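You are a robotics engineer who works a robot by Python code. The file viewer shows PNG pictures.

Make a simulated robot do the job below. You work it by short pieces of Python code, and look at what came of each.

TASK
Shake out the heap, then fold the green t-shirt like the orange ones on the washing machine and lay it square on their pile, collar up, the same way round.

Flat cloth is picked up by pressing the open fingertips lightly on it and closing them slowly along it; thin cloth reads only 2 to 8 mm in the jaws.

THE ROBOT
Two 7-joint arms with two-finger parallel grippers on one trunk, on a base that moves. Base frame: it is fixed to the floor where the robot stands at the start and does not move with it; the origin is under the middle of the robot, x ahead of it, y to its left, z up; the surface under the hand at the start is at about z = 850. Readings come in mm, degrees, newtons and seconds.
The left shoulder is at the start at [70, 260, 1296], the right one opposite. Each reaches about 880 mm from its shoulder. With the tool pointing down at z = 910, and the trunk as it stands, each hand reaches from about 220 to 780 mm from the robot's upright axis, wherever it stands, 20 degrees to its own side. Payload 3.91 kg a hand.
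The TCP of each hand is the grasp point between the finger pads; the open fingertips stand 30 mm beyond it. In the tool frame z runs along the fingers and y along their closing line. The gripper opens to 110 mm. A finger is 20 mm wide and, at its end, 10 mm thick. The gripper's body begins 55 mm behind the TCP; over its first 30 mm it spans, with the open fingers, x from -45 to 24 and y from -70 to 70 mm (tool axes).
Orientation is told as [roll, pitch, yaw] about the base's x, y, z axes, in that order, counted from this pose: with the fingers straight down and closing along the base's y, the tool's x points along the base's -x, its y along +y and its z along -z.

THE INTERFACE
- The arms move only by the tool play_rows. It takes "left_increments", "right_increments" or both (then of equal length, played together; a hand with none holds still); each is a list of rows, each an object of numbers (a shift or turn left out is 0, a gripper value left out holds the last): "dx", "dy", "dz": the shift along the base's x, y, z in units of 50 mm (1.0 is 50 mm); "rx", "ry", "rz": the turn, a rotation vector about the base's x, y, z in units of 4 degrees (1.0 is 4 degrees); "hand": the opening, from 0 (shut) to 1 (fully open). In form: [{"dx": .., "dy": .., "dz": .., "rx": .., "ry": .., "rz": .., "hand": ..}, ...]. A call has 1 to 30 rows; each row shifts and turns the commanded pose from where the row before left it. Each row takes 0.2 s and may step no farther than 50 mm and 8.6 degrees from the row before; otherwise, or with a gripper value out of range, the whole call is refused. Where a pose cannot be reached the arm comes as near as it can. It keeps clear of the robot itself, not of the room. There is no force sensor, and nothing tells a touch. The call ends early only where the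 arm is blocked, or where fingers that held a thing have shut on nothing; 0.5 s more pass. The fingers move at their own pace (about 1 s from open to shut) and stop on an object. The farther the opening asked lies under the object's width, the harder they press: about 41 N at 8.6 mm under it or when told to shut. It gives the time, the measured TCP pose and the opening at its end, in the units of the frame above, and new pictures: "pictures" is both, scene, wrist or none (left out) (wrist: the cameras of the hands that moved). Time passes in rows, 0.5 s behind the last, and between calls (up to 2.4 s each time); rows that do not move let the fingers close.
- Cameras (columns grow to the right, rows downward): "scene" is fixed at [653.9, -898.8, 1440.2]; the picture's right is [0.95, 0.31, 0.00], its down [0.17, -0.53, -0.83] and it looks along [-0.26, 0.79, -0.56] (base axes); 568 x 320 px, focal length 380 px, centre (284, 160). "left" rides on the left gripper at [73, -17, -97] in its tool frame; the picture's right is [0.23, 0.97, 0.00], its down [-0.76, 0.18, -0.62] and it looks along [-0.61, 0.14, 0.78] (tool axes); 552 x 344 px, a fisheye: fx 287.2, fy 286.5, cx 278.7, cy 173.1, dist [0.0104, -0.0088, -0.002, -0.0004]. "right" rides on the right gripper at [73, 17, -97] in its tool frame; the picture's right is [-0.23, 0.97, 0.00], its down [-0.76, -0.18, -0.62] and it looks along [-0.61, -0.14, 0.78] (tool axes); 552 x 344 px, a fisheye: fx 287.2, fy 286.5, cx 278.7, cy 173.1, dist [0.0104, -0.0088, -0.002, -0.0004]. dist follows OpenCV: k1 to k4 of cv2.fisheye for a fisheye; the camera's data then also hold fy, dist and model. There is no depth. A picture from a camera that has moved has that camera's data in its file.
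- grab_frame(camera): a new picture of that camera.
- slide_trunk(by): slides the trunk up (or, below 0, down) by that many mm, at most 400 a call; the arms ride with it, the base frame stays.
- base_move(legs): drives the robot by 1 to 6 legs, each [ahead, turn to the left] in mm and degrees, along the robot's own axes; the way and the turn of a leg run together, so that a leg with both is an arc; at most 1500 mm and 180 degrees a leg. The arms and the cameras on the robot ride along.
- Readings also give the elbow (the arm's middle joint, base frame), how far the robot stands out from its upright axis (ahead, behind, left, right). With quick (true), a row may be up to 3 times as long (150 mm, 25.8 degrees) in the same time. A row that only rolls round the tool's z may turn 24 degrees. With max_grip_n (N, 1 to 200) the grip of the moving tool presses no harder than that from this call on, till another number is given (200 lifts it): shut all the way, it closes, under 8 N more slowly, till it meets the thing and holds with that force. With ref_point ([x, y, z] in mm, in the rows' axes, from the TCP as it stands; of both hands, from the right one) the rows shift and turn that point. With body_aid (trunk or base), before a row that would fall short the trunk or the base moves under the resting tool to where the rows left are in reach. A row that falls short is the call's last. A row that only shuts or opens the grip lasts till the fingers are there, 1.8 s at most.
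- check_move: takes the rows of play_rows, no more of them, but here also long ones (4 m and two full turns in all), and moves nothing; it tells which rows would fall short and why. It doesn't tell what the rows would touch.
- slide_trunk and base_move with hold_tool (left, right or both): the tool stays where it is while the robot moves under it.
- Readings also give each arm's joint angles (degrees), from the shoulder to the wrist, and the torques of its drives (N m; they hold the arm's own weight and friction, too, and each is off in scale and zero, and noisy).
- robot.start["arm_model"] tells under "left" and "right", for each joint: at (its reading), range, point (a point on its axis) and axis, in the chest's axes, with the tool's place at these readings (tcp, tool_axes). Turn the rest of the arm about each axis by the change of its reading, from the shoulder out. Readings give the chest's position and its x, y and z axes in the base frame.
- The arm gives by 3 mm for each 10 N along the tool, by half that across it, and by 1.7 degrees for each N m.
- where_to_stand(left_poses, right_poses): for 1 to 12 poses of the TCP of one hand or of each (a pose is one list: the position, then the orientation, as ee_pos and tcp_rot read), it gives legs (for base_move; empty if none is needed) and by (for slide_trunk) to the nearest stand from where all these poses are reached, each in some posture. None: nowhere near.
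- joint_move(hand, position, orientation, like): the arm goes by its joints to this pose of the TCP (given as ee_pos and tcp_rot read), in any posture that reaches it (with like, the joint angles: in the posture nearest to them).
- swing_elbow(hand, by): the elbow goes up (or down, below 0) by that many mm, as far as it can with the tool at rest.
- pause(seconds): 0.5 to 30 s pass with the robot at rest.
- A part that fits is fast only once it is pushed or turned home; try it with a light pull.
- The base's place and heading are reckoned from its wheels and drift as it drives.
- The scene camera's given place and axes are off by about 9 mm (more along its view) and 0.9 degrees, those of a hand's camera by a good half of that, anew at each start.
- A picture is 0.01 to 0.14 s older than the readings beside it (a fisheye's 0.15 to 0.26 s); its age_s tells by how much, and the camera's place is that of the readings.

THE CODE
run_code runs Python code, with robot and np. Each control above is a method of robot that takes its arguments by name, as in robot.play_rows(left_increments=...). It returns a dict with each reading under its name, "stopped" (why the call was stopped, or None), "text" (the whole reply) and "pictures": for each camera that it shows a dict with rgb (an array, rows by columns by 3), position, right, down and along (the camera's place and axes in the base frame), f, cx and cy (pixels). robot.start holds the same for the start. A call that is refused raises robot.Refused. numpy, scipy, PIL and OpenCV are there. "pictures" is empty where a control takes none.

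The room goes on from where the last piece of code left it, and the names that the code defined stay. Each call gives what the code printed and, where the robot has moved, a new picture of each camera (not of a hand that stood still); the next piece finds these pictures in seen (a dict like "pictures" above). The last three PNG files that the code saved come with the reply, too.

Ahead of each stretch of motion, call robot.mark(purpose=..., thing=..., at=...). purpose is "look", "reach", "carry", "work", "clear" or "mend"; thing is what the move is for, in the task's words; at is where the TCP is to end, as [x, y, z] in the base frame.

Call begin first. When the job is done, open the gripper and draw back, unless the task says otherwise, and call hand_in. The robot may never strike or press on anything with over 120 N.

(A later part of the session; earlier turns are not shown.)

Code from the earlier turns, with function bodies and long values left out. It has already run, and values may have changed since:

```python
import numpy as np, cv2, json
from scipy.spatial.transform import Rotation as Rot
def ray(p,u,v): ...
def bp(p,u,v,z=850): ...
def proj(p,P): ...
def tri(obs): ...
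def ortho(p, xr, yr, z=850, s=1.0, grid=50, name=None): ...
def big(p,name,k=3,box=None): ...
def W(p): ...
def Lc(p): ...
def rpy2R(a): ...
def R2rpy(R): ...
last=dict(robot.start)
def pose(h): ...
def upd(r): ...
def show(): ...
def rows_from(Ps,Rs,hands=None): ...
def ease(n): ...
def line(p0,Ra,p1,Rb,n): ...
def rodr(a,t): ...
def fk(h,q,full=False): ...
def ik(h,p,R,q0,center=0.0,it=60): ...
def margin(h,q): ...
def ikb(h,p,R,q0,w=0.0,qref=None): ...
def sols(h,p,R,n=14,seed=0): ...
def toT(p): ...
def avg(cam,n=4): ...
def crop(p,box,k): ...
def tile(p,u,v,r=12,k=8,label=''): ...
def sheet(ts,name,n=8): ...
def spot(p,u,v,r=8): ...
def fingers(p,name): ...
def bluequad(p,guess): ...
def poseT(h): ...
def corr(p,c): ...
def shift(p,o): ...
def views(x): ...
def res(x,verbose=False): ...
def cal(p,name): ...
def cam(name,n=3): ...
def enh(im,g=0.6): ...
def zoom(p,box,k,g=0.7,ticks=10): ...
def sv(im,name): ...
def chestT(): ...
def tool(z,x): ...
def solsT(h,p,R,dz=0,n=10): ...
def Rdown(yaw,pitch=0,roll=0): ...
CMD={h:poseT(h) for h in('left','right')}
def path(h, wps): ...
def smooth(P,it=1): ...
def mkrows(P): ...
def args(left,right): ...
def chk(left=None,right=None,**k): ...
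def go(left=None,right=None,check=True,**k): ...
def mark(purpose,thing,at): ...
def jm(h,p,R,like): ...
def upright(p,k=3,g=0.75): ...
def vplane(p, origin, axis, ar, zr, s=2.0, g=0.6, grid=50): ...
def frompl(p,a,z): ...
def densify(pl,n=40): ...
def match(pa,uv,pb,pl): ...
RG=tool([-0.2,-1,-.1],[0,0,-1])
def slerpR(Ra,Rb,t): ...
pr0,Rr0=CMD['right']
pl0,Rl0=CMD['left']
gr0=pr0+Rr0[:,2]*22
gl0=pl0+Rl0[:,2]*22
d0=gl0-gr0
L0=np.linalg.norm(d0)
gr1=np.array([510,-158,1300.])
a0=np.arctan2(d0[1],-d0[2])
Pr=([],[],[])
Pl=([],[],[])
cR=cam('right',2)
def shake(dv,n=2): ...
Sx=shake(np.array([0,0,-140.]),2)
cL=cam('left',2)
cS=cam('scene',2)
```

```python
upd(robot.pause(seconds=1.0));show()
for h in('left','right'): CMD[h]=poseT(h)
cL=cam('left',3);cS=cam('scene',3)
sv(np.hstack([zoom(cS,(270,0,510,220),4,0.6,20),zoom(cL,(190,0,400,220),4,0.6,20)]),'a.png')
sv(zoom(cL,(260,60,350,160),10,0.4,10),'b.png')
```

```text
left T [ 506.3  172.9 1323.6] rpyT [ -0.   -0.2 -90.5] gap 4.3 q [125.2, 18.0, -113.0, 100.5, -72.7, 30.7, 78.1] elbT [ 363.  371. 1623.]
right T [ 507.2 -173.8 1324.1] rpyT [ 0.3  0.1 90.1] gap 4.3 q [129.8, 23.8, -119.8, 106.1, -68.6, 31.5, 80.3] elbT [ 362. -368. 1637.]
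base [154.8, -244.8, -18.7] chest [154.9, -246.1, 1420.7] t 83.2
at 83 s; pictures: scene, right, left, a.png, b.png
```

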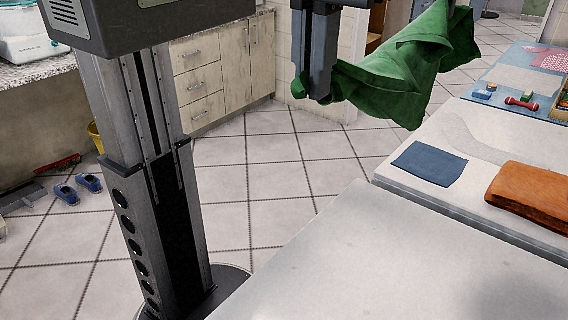

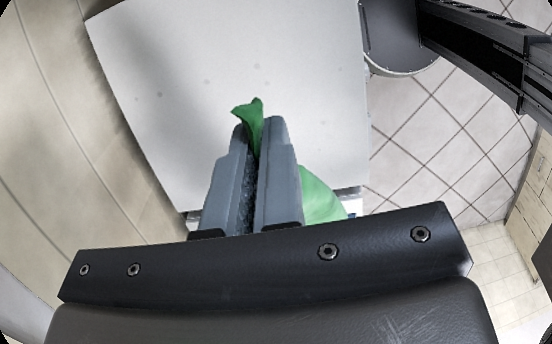

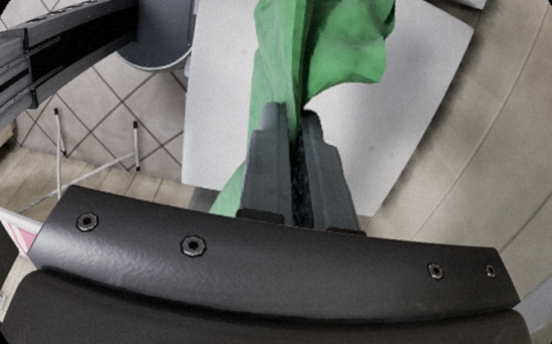

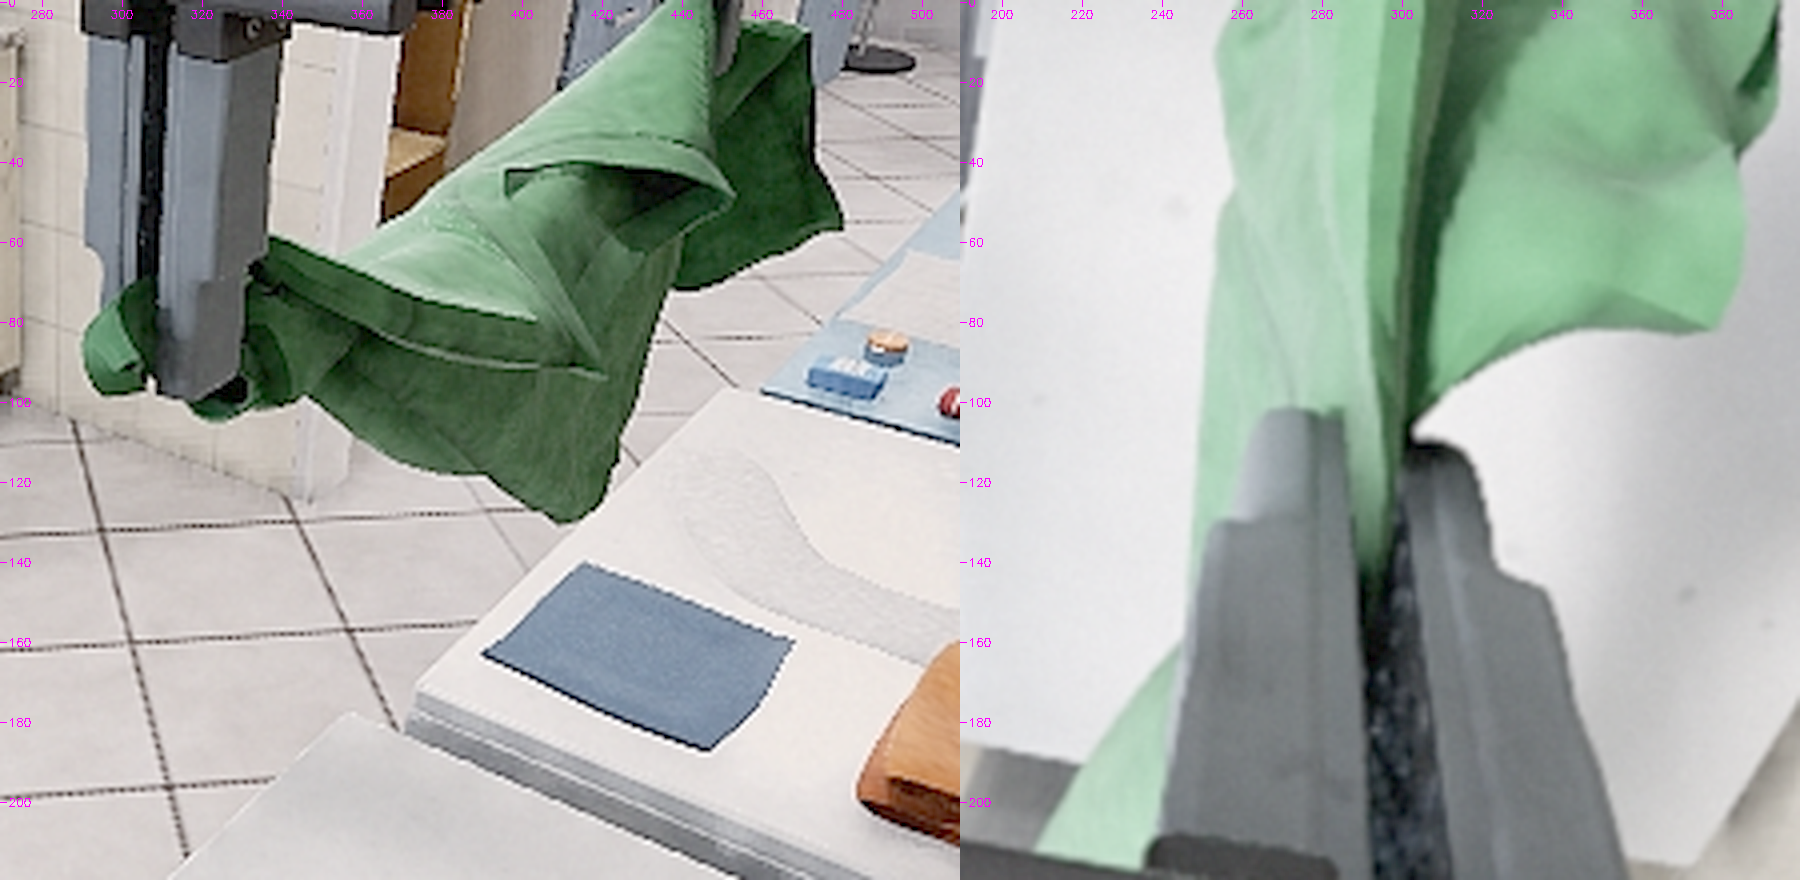

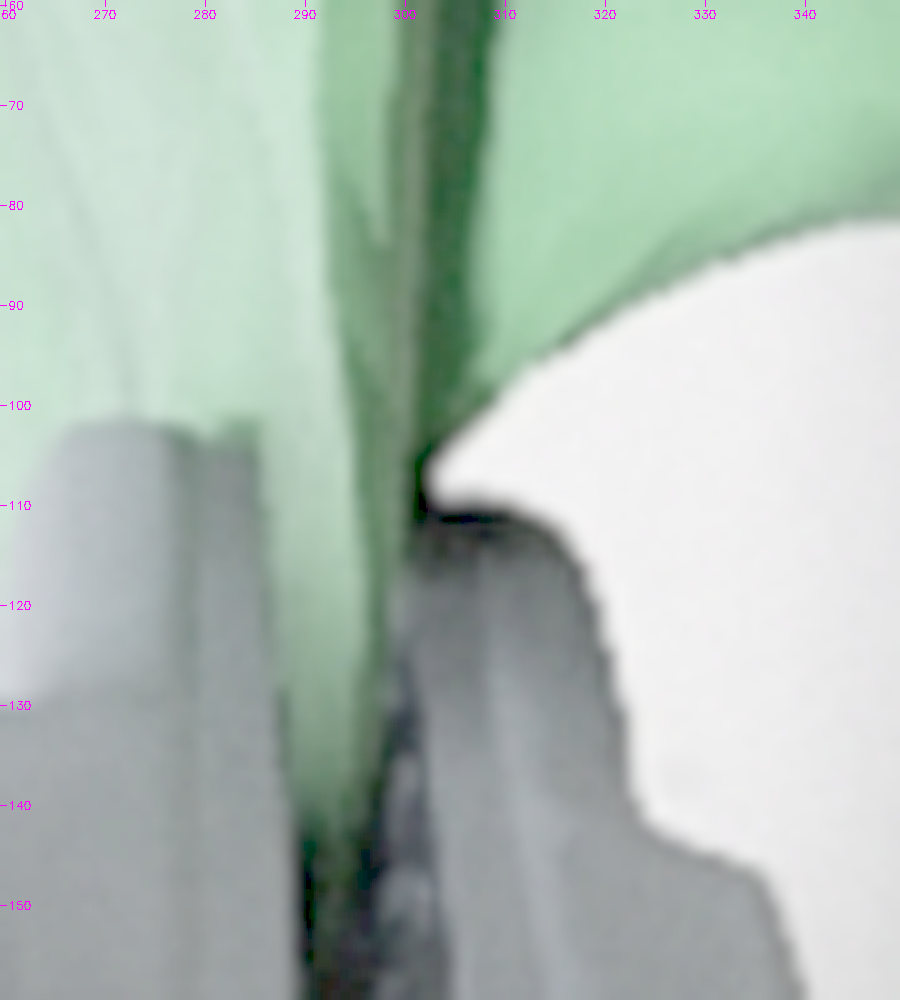

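```python
mark('mend','the green t-shirt (free the nipped hem)',CMD['left'][0]+[0,-12,0])
go(left=path('left',[(CMD['left'][0]+[0,-12,0],None,2,0.0),(None,None,4,0.0)]),max_grip_n=3)
cL=cam('left',1);cS=cam('scene',1)
sv(np.hstack([zoom(cS,(270,0,510,220),4,0.6,20),zoom(cL,(190,0,400,220),4,0.6,20)]),'a.png')
```

```text
left at [ 506.4  161.  1323.3] err [ 0.1  0.1 -0.3] rot 0.1 gap 5.8 q [ 127.   16. -116.  100.  -69.   32.   80.]
at 85 s; pictures: scene, left, a.png
```

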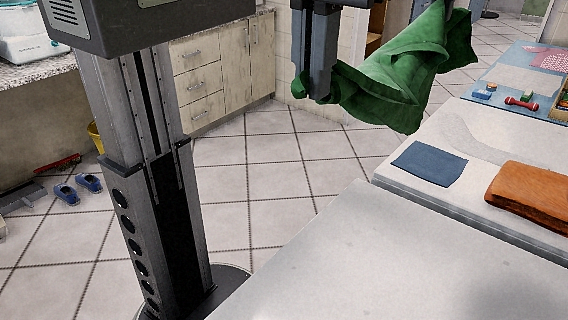

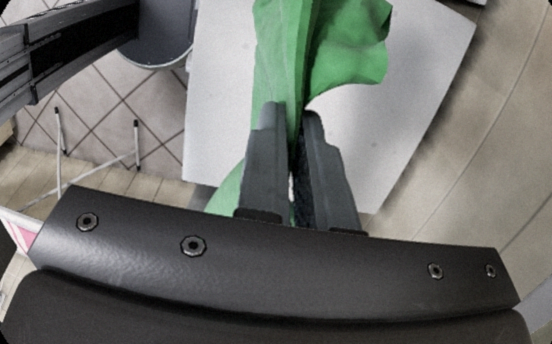

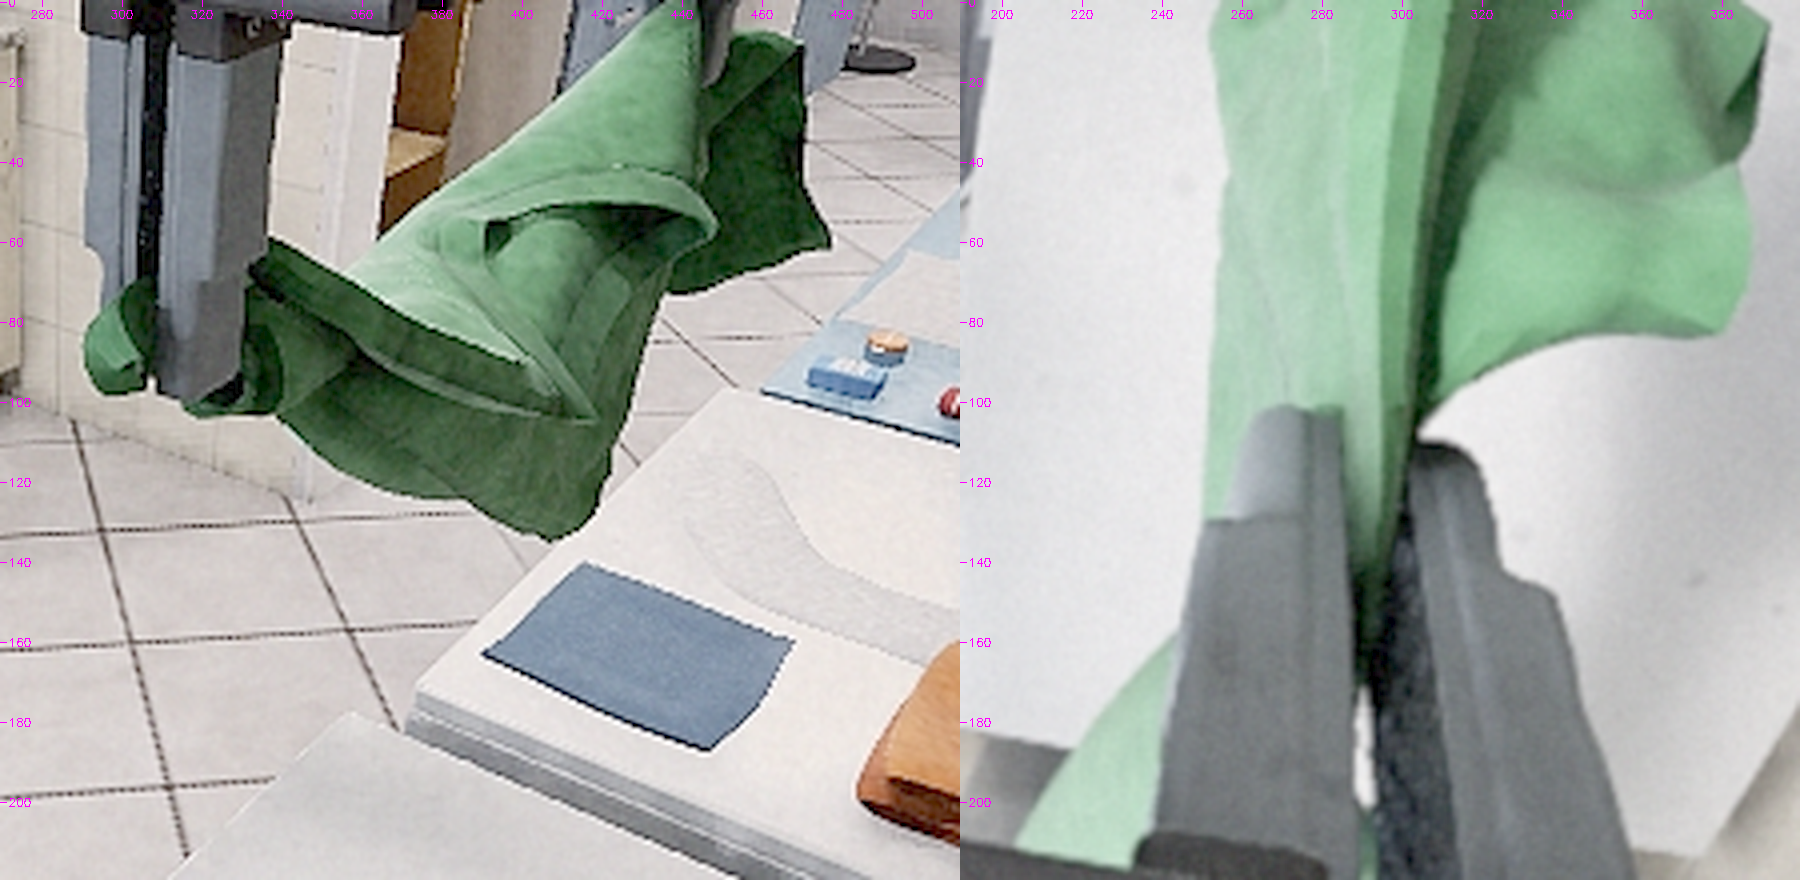

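```python
def arc2(gr1,Rr1,gl1,Rl1,n,hl=None):
    pr0,Rr0=CMD['right'];pl0,Rl0=CMD['left']
    gr0=pr0+Rr0[:,2]*22;gl0=pl0+Rl0[:,2]*22;d0=gl0-gr0;d1=np.array(gl1)-gr1
    L0,L1=np.linalg.norm(d0),np.linalg.norm(d1);ax=np.cross(d0,d1);ang=np.arctan2(np.linalg.norm(ax),d0@d1);ax/=np.linalg.norm(ax)
    Pr=([],[],[]);Pl=([],[],[])
    for t in ease(n):
        gr=gr0+(gr1-gr0)*t;gl=gr+rodr(ax,ang*t)@d0/L0*(L0+(L1-L0)*t)
        for P,g,R in((Pr,gr,slerpR(Rr0,Rr1,t)),(Pl,gl,slerpR(Rl0,Rl1,t))): P[0].append(g-R[:,2]*22);P[1].append(R);P[2].append(None)
    print('span',L0,L1)
    return Pl,Pr
Pl,Pr=arc2(np.array([490,-30,1353.]),Rdown(185),np.array([495,115,1075.]),RG,15)
for i in range(3): Pl[0].append(Pl[0][-1]+np.array([1,8,0]));Pl[1].append(RG);Pl[2].append(0.55)
mark('mend','the green t-shirt (let go of the nipped hem and sleeve)',Pl[0][-1])
go(left=Pl,right=Pr,max_grip_n=200)
upd(robot.pause(seconds=1.5))
cL=cam('left',1);cS=cam('scene',1);cR=cam('right',1)
sv(np.hstack([zoom(cS,(260,0,460,290),4,0.6,20),np.ascontiguousarray(enh(crop(cL,(170,0,400,290),4),0.6)[::-1,::-1])]),'a.png')
```

```text
span 334.7102168689488 313.5825250233182
left at [ 502.7  160.1 1076.7] err [ 0.4 -0.4 -0.4] rot 0.2 gap 60.5 q [  63.   38. -101.   75.   -7.   62.   49.]
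right at [ 489.5  -30.1 1374.1] err [-0.5 -0.1 -0.9] rot 0.3 gap 4.3 q [ 138.    4. -121.   97.  -57.   44.   -0.]
at 92 s; pictures: scene, right, left, a.png
```

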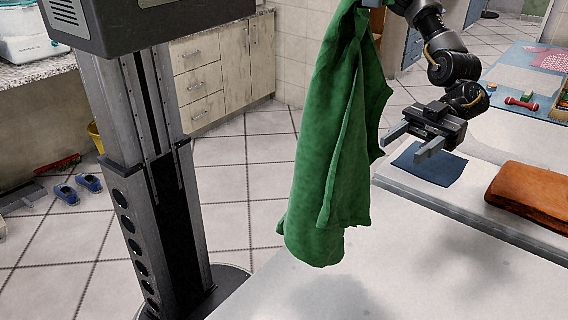

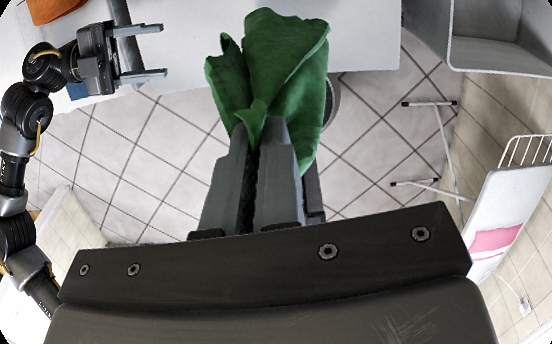

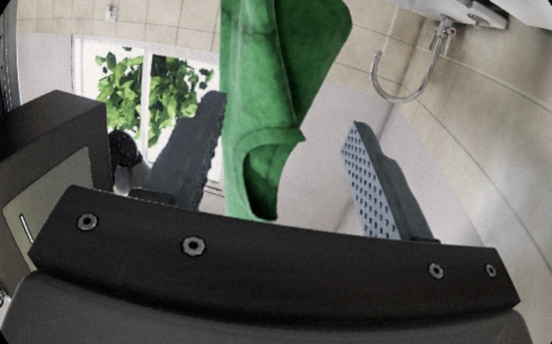

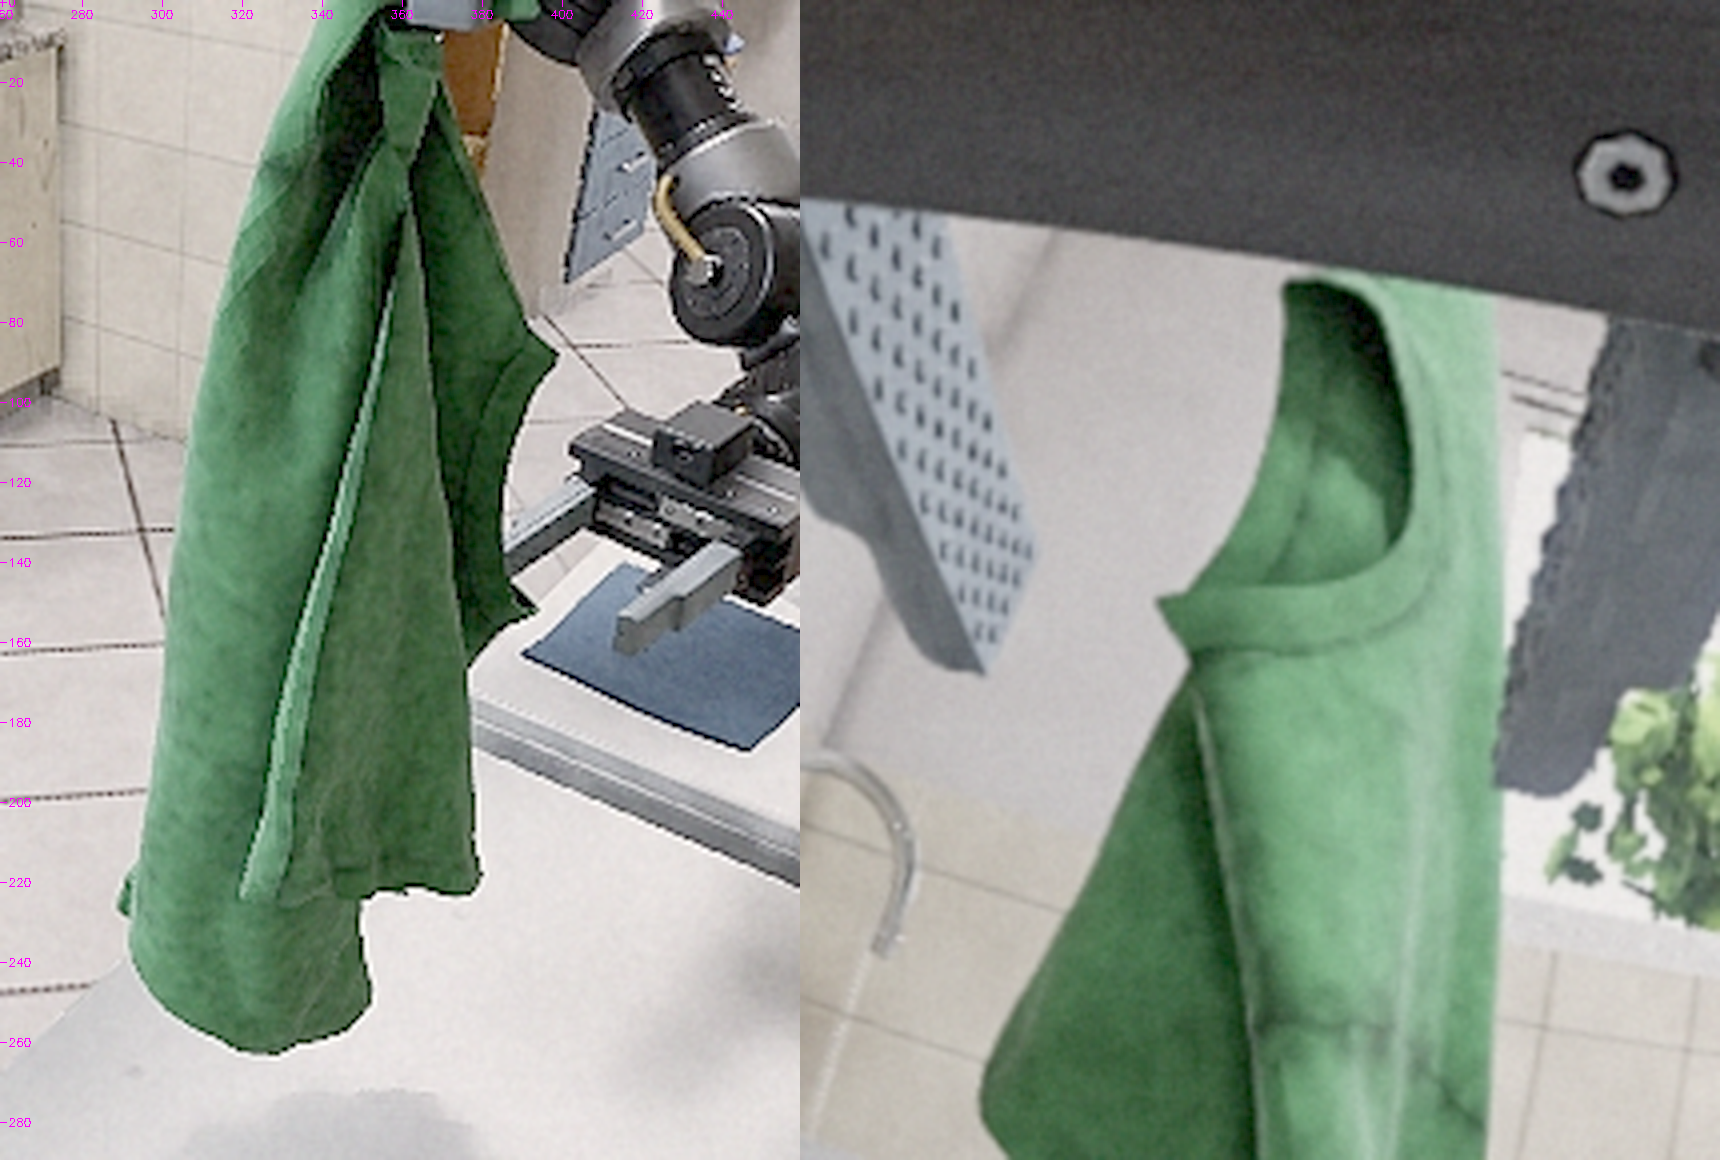

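```python
cL=cam('left',2);cS=cam('scene',2);cR=cam('right',2)
sv(np.hstack([zoom(cR,(190,0,340,150),6,0.55),zoom(cL,(210,0,360,150),6,0.55)]),'a.png');sv(zoom(cS,(270,120,420,280),6,0.55),'b.png')
cL2=cam('left',1);print(np.abs(cL2['rgb'].astype(int)-cL['rgb']).mean(),cL['position'])
```

```text
5.005001193686103 [ 502.1  257.9 1023.4]
at 97 s; pictures: a.png, b.png
```

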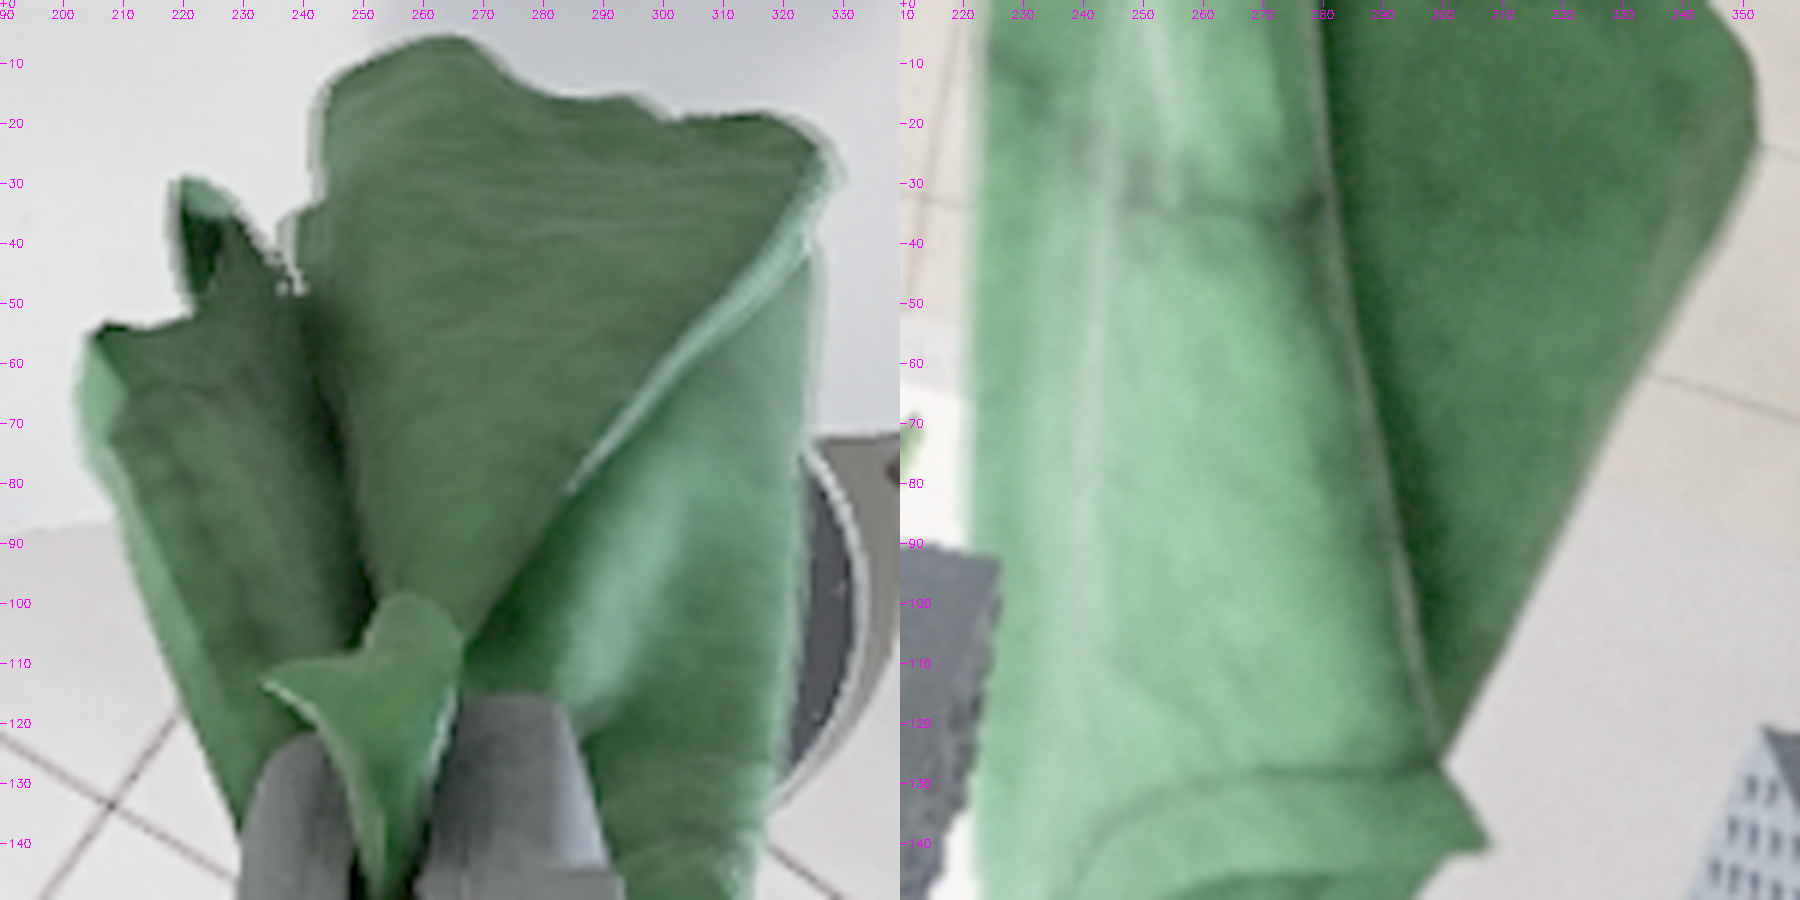

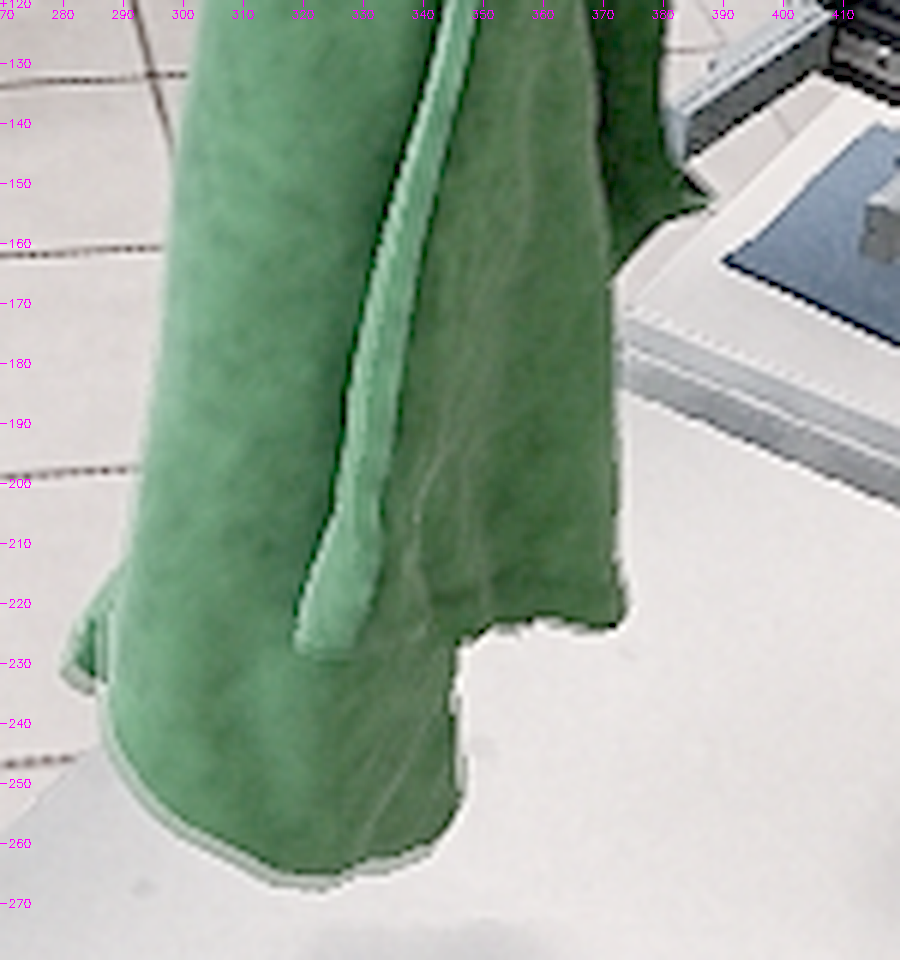

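```python
cL=cam('left',1);cS=cam('scene',1);cR=cam('right',1)
sv(np.hstack([zoom(cR,(190,0,340,150),6,0.55),zoom(cL,(210,0,360,150),6,0.55)]),'a.png');sv(zoom(cS,(300,60,420,240),6,0.55),'b.png')
edge=[(308,141),(300,127),(290,80),(281,33),(279,0)]
pleat=[(300,127),(325,75),(352,22),(350,8)]
print('collar',tri([(cL,308,141),(cS,388,153)]),tri([(cL,308,141),(cR,220,29.5)]))
for uv in[(228,33),(234,41),(238,47)]: print('edge',uv,match(cR,uv,cL,edge))
for uv in[(325,75),(340,45),(352,22)]: print('pleat',uv,match(cL,uv,cS,[(364,100),(369,140),(371,180),(373,222)]))
print('edge by scene',match(cS,(372,164),cL,edge))
```

```text
collar (array([ 513.7,   31.5, 1124.3]), [0.2, 0.2]) (array([ 515. ,   27.6, 1126. ]), [1.2, 1.2])
edge (228, 33) (np.float64(0.0018397223954206667), array([ 510. ,   19. , 1125.6]), array([304.8, 135.4]))
edge (234, 41) (np.float64(0.04157215114800757), array([ 493.4,   18.7, 1098.1]), array([294.8, 102.3]))
edge (238, 47) (np.float64(0.02514217836168429), array([ 475.7,   21.9, 1058.9]), array([285.1,  54.1]))
pleat (325, 75) (np.float64(0.17965184055036718), array([ 512.9,   -5.4, 1071.8]), array([371.6, 192.6]))
pleat (340, 45) (np.float64(0.015551267861508586), array([ 517.7,   -3.2, 1041.1]), array([372.4, 208.3]))
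pleat (352, 22) (np.float64(0.1297662568335911), array([ 522.3,   -3.9, 1017.8]), array([372.9, 220.9]))
edge by scene (np.float64(0.01880731714706862), array([ 495.9,   21.1, 1102.2]), array([296. , 108.2]))
at 97 s; pictures: a.png, b.png
```

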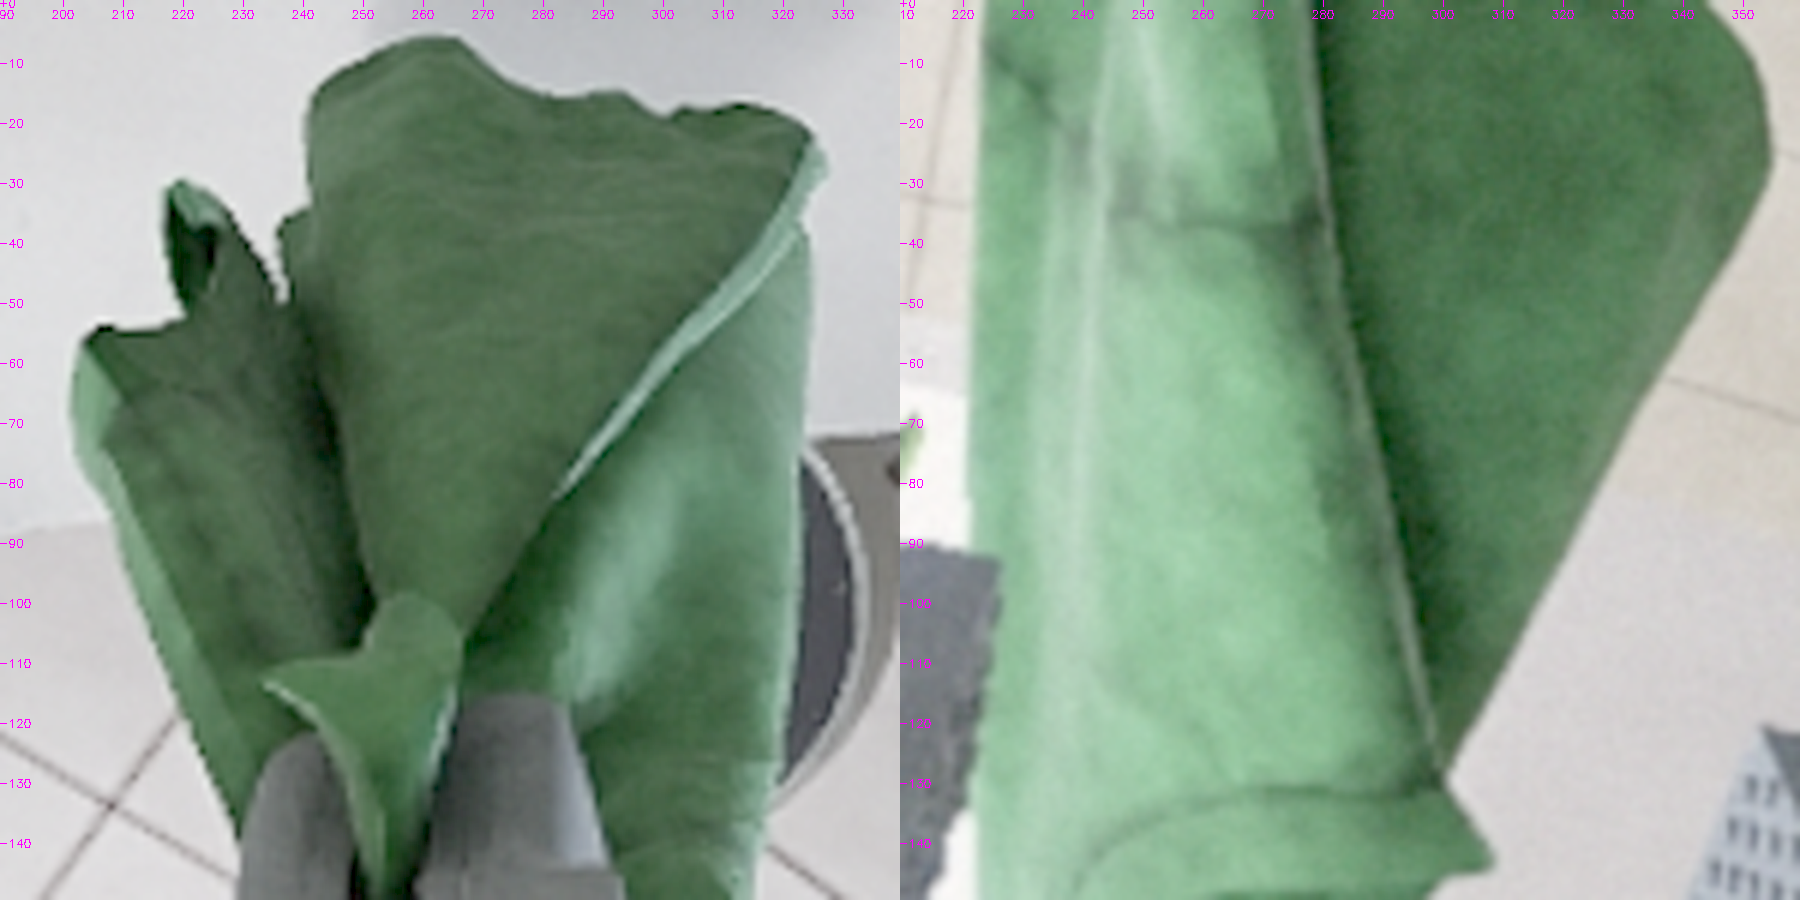

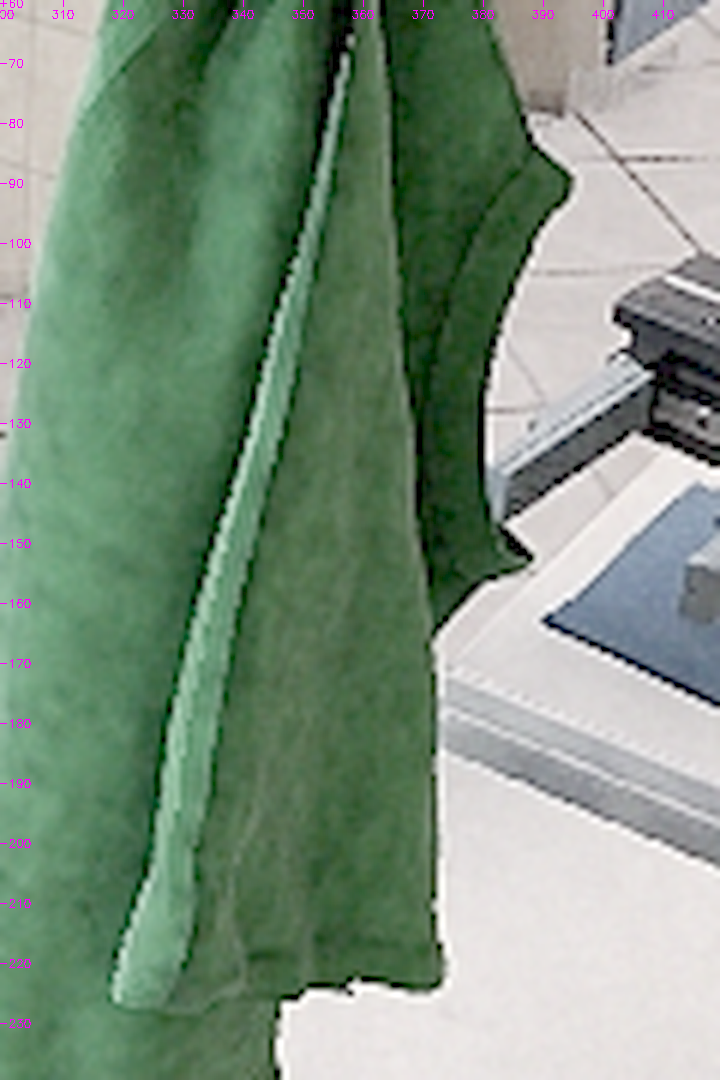

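```python
RG=tool([-0.15,-1,-.1],[0,0,-1])
mark('reach','the green t-shirt (second shoulder)',[480,0,1060])
go(right=path('right',[([525,-20,1375],Rdown(247),11)]),left=path('left',[([494,115,1066],RG,11,0.36)]))
upd(robot.pause(seconds=1.5))
cL=cam('left',1);cS=cam('scene',1);cR=cam('right',1)
sv(np.hstack([zoom(cR,(170,0,340,190),5,0.55),zoom(cL,(200,0,370,190),5,0.55)]),'a.png');sv(zoom(cS,(300,40,440,240),5,0.55),'b.png')
```

```text
left at [ 494.1  113.4 1065.3] err [ 0.1 -1.6 -0.7] rot 0.3 gap 39.2 q [ 60.  36. -99.  78.  -6.  53.  49.]
right at [ 524.2  -19.8 1374.9] err [-0.8  0.2 -0.1] rot 0.3 gap 4.3 q [ 139.   -2. -132.   89.  -47.   50.  -63.]
at 102 s; pictures: scene, right, left, a.png, b.png
```

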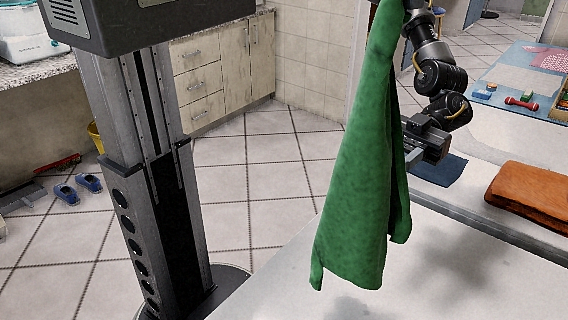

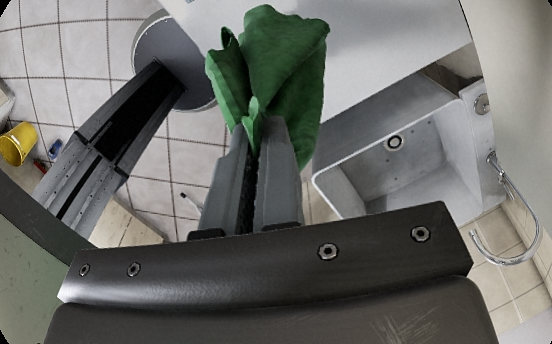

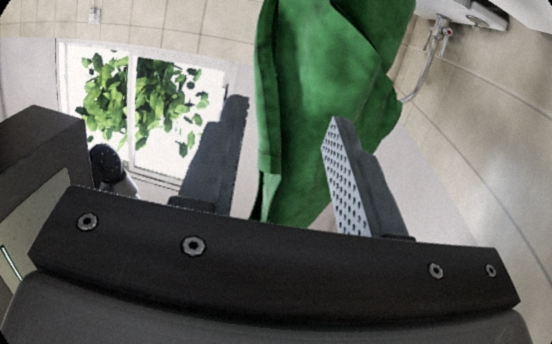

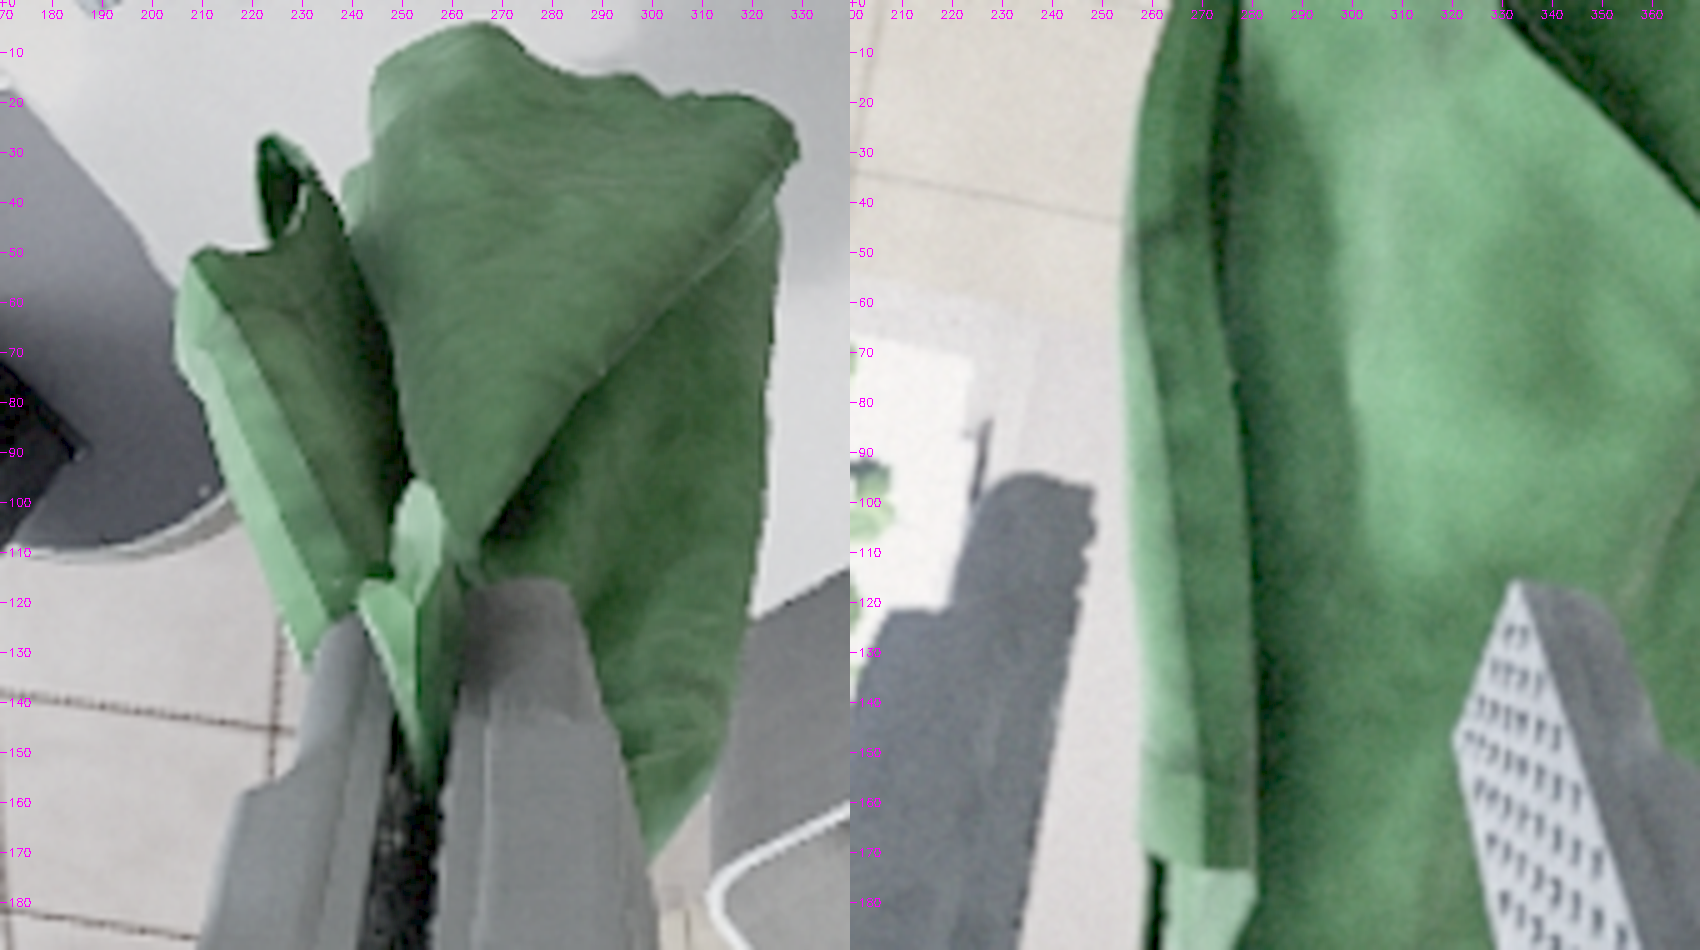

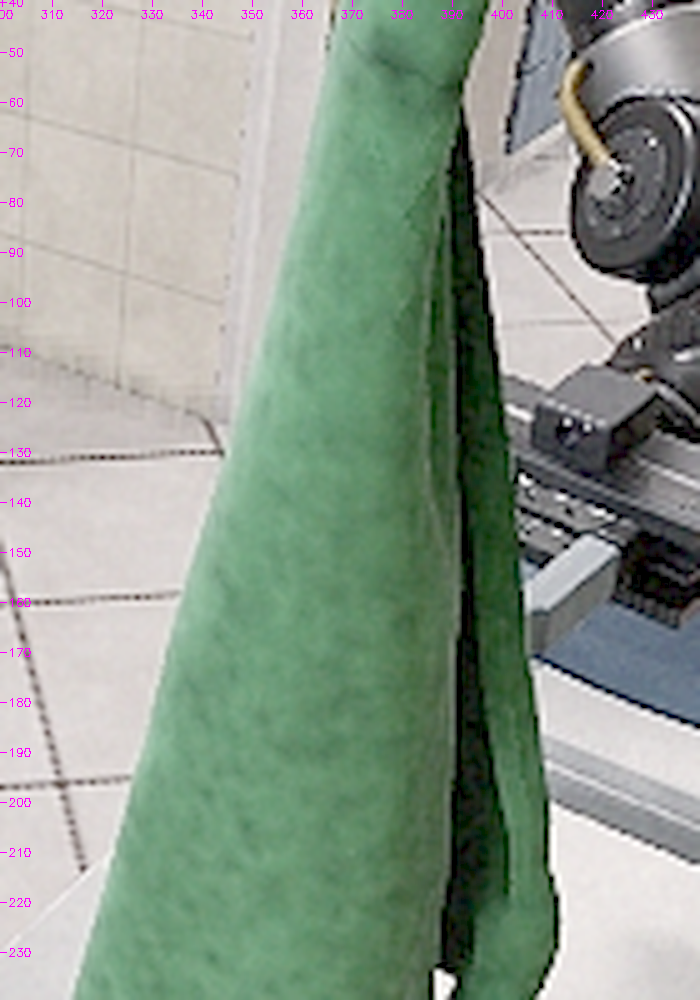

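```python
cL=cam('left',1);cS=cam('scene',1);cR=cam('right',1)
print(cL['position'],cR['position'])
sv(zoom(cL,(230,0,430,230),5,0.55),'a.png')
sv(np.hstack([ortho(dict(cR,rgb=enh(cR['rgb'],0.5)),(420,620),(-130,70),z=z,s=4,grid=10) for z in(1120,1030)]),'b.png')
```

```text
[ 489.2  211.7 1011.8] [ 577.5   38.3 1473.3]
at 102 s; pictures: a.png, b.png
```

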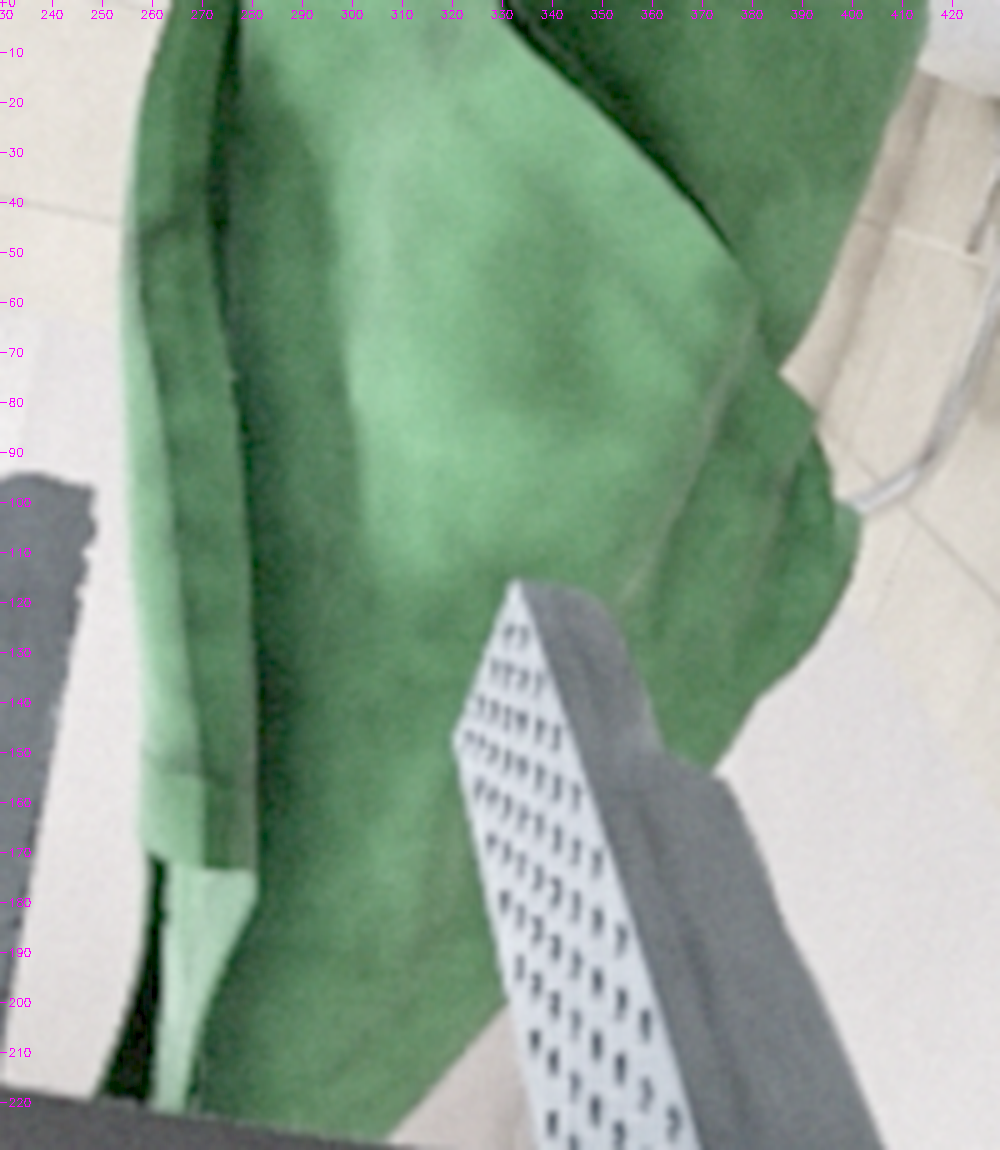

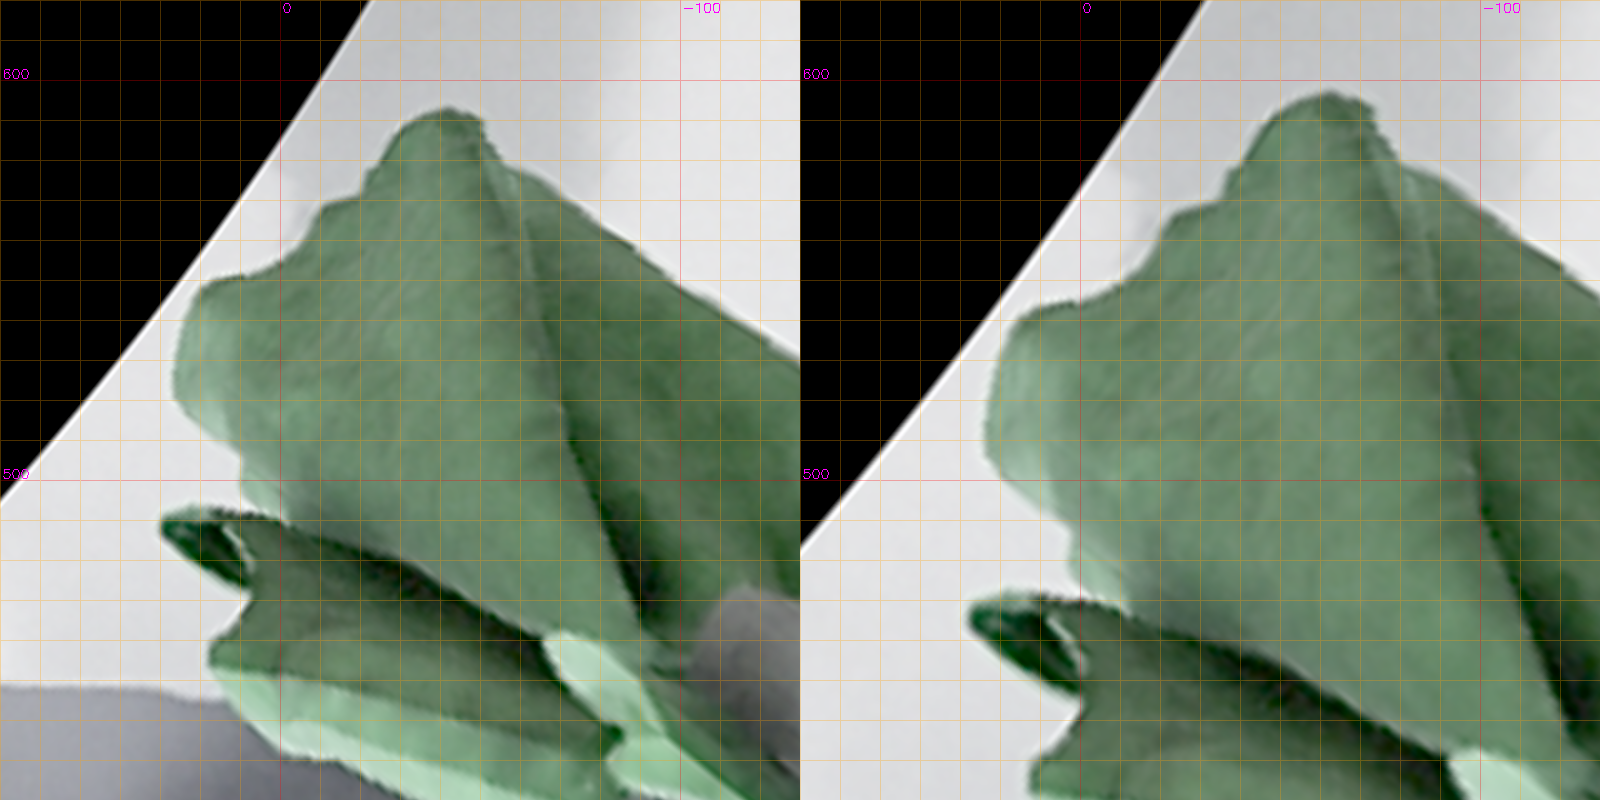

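```python
cR=cam('right',1);cL=cam('left',1)
sv(zoom(cR,(195,10,275,90),10,0.5),'a.png')
print(proj(cR,[489,29,1120]))
cc=tri([(cL,275,173),(cR,*proj(cR,[489,29,1120]))]);print(cc)
for uv,z in[((275,173),1125),((275,155),1112),((271,100),1072),((264,45),1036),((268,0),1005)]:
    d=ray(cL,*uv);o=cL['position'];print(uv,[(o+d*(Y-o[1])/d[1]).round() for Y in(30,15,0,-15,-30)])
```

```text
[223.1  27.4]
(array([ 490.3,   29.2, 1126.2]), [0.2, 0.2])
(275, 173) [array([ 490.,   30., 1126.]), array([ 490.,   15., 1135.]), array([ 490.,    0., 1145.]), array([ 490.,  -15., 1154.]), array([ 490.,  -30., 1163.])]
(275, 155) [array([ 487.,   30., 1111.]), array([ 486.,   15., 1119.]), array([ 486.,    0., 1127.]), array([ 486.,  -15., 1136.]), array([ 486.,  -30., 1144.])]
(271, 100) [array([ 475.,   30., 1071.]), array([ 474.,   15., 1076.]), array([ 473.,    0., 1081.]), array([ 471.,  -15., 1086.]), array([ 470.,  -30., 1091.])]
(264, 45) [array([ 463.,   30., 1037.]), array([ 460.,   15., 1039.]), array([ 458.,    0., 1041.]), array([ 456.,  -15., 1043.]), array([ 454.,  -30., 1045.])]
(268, 0) [array([ 459.,   30., 1008.]), array([ 456.,   15., 1008.]), array([ 454.,    0., 1007.]), array([ 451.,  -15., 1007.]), array([ 449.,  -30., 1007.])]
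at 102 s; pictures: a.png
```

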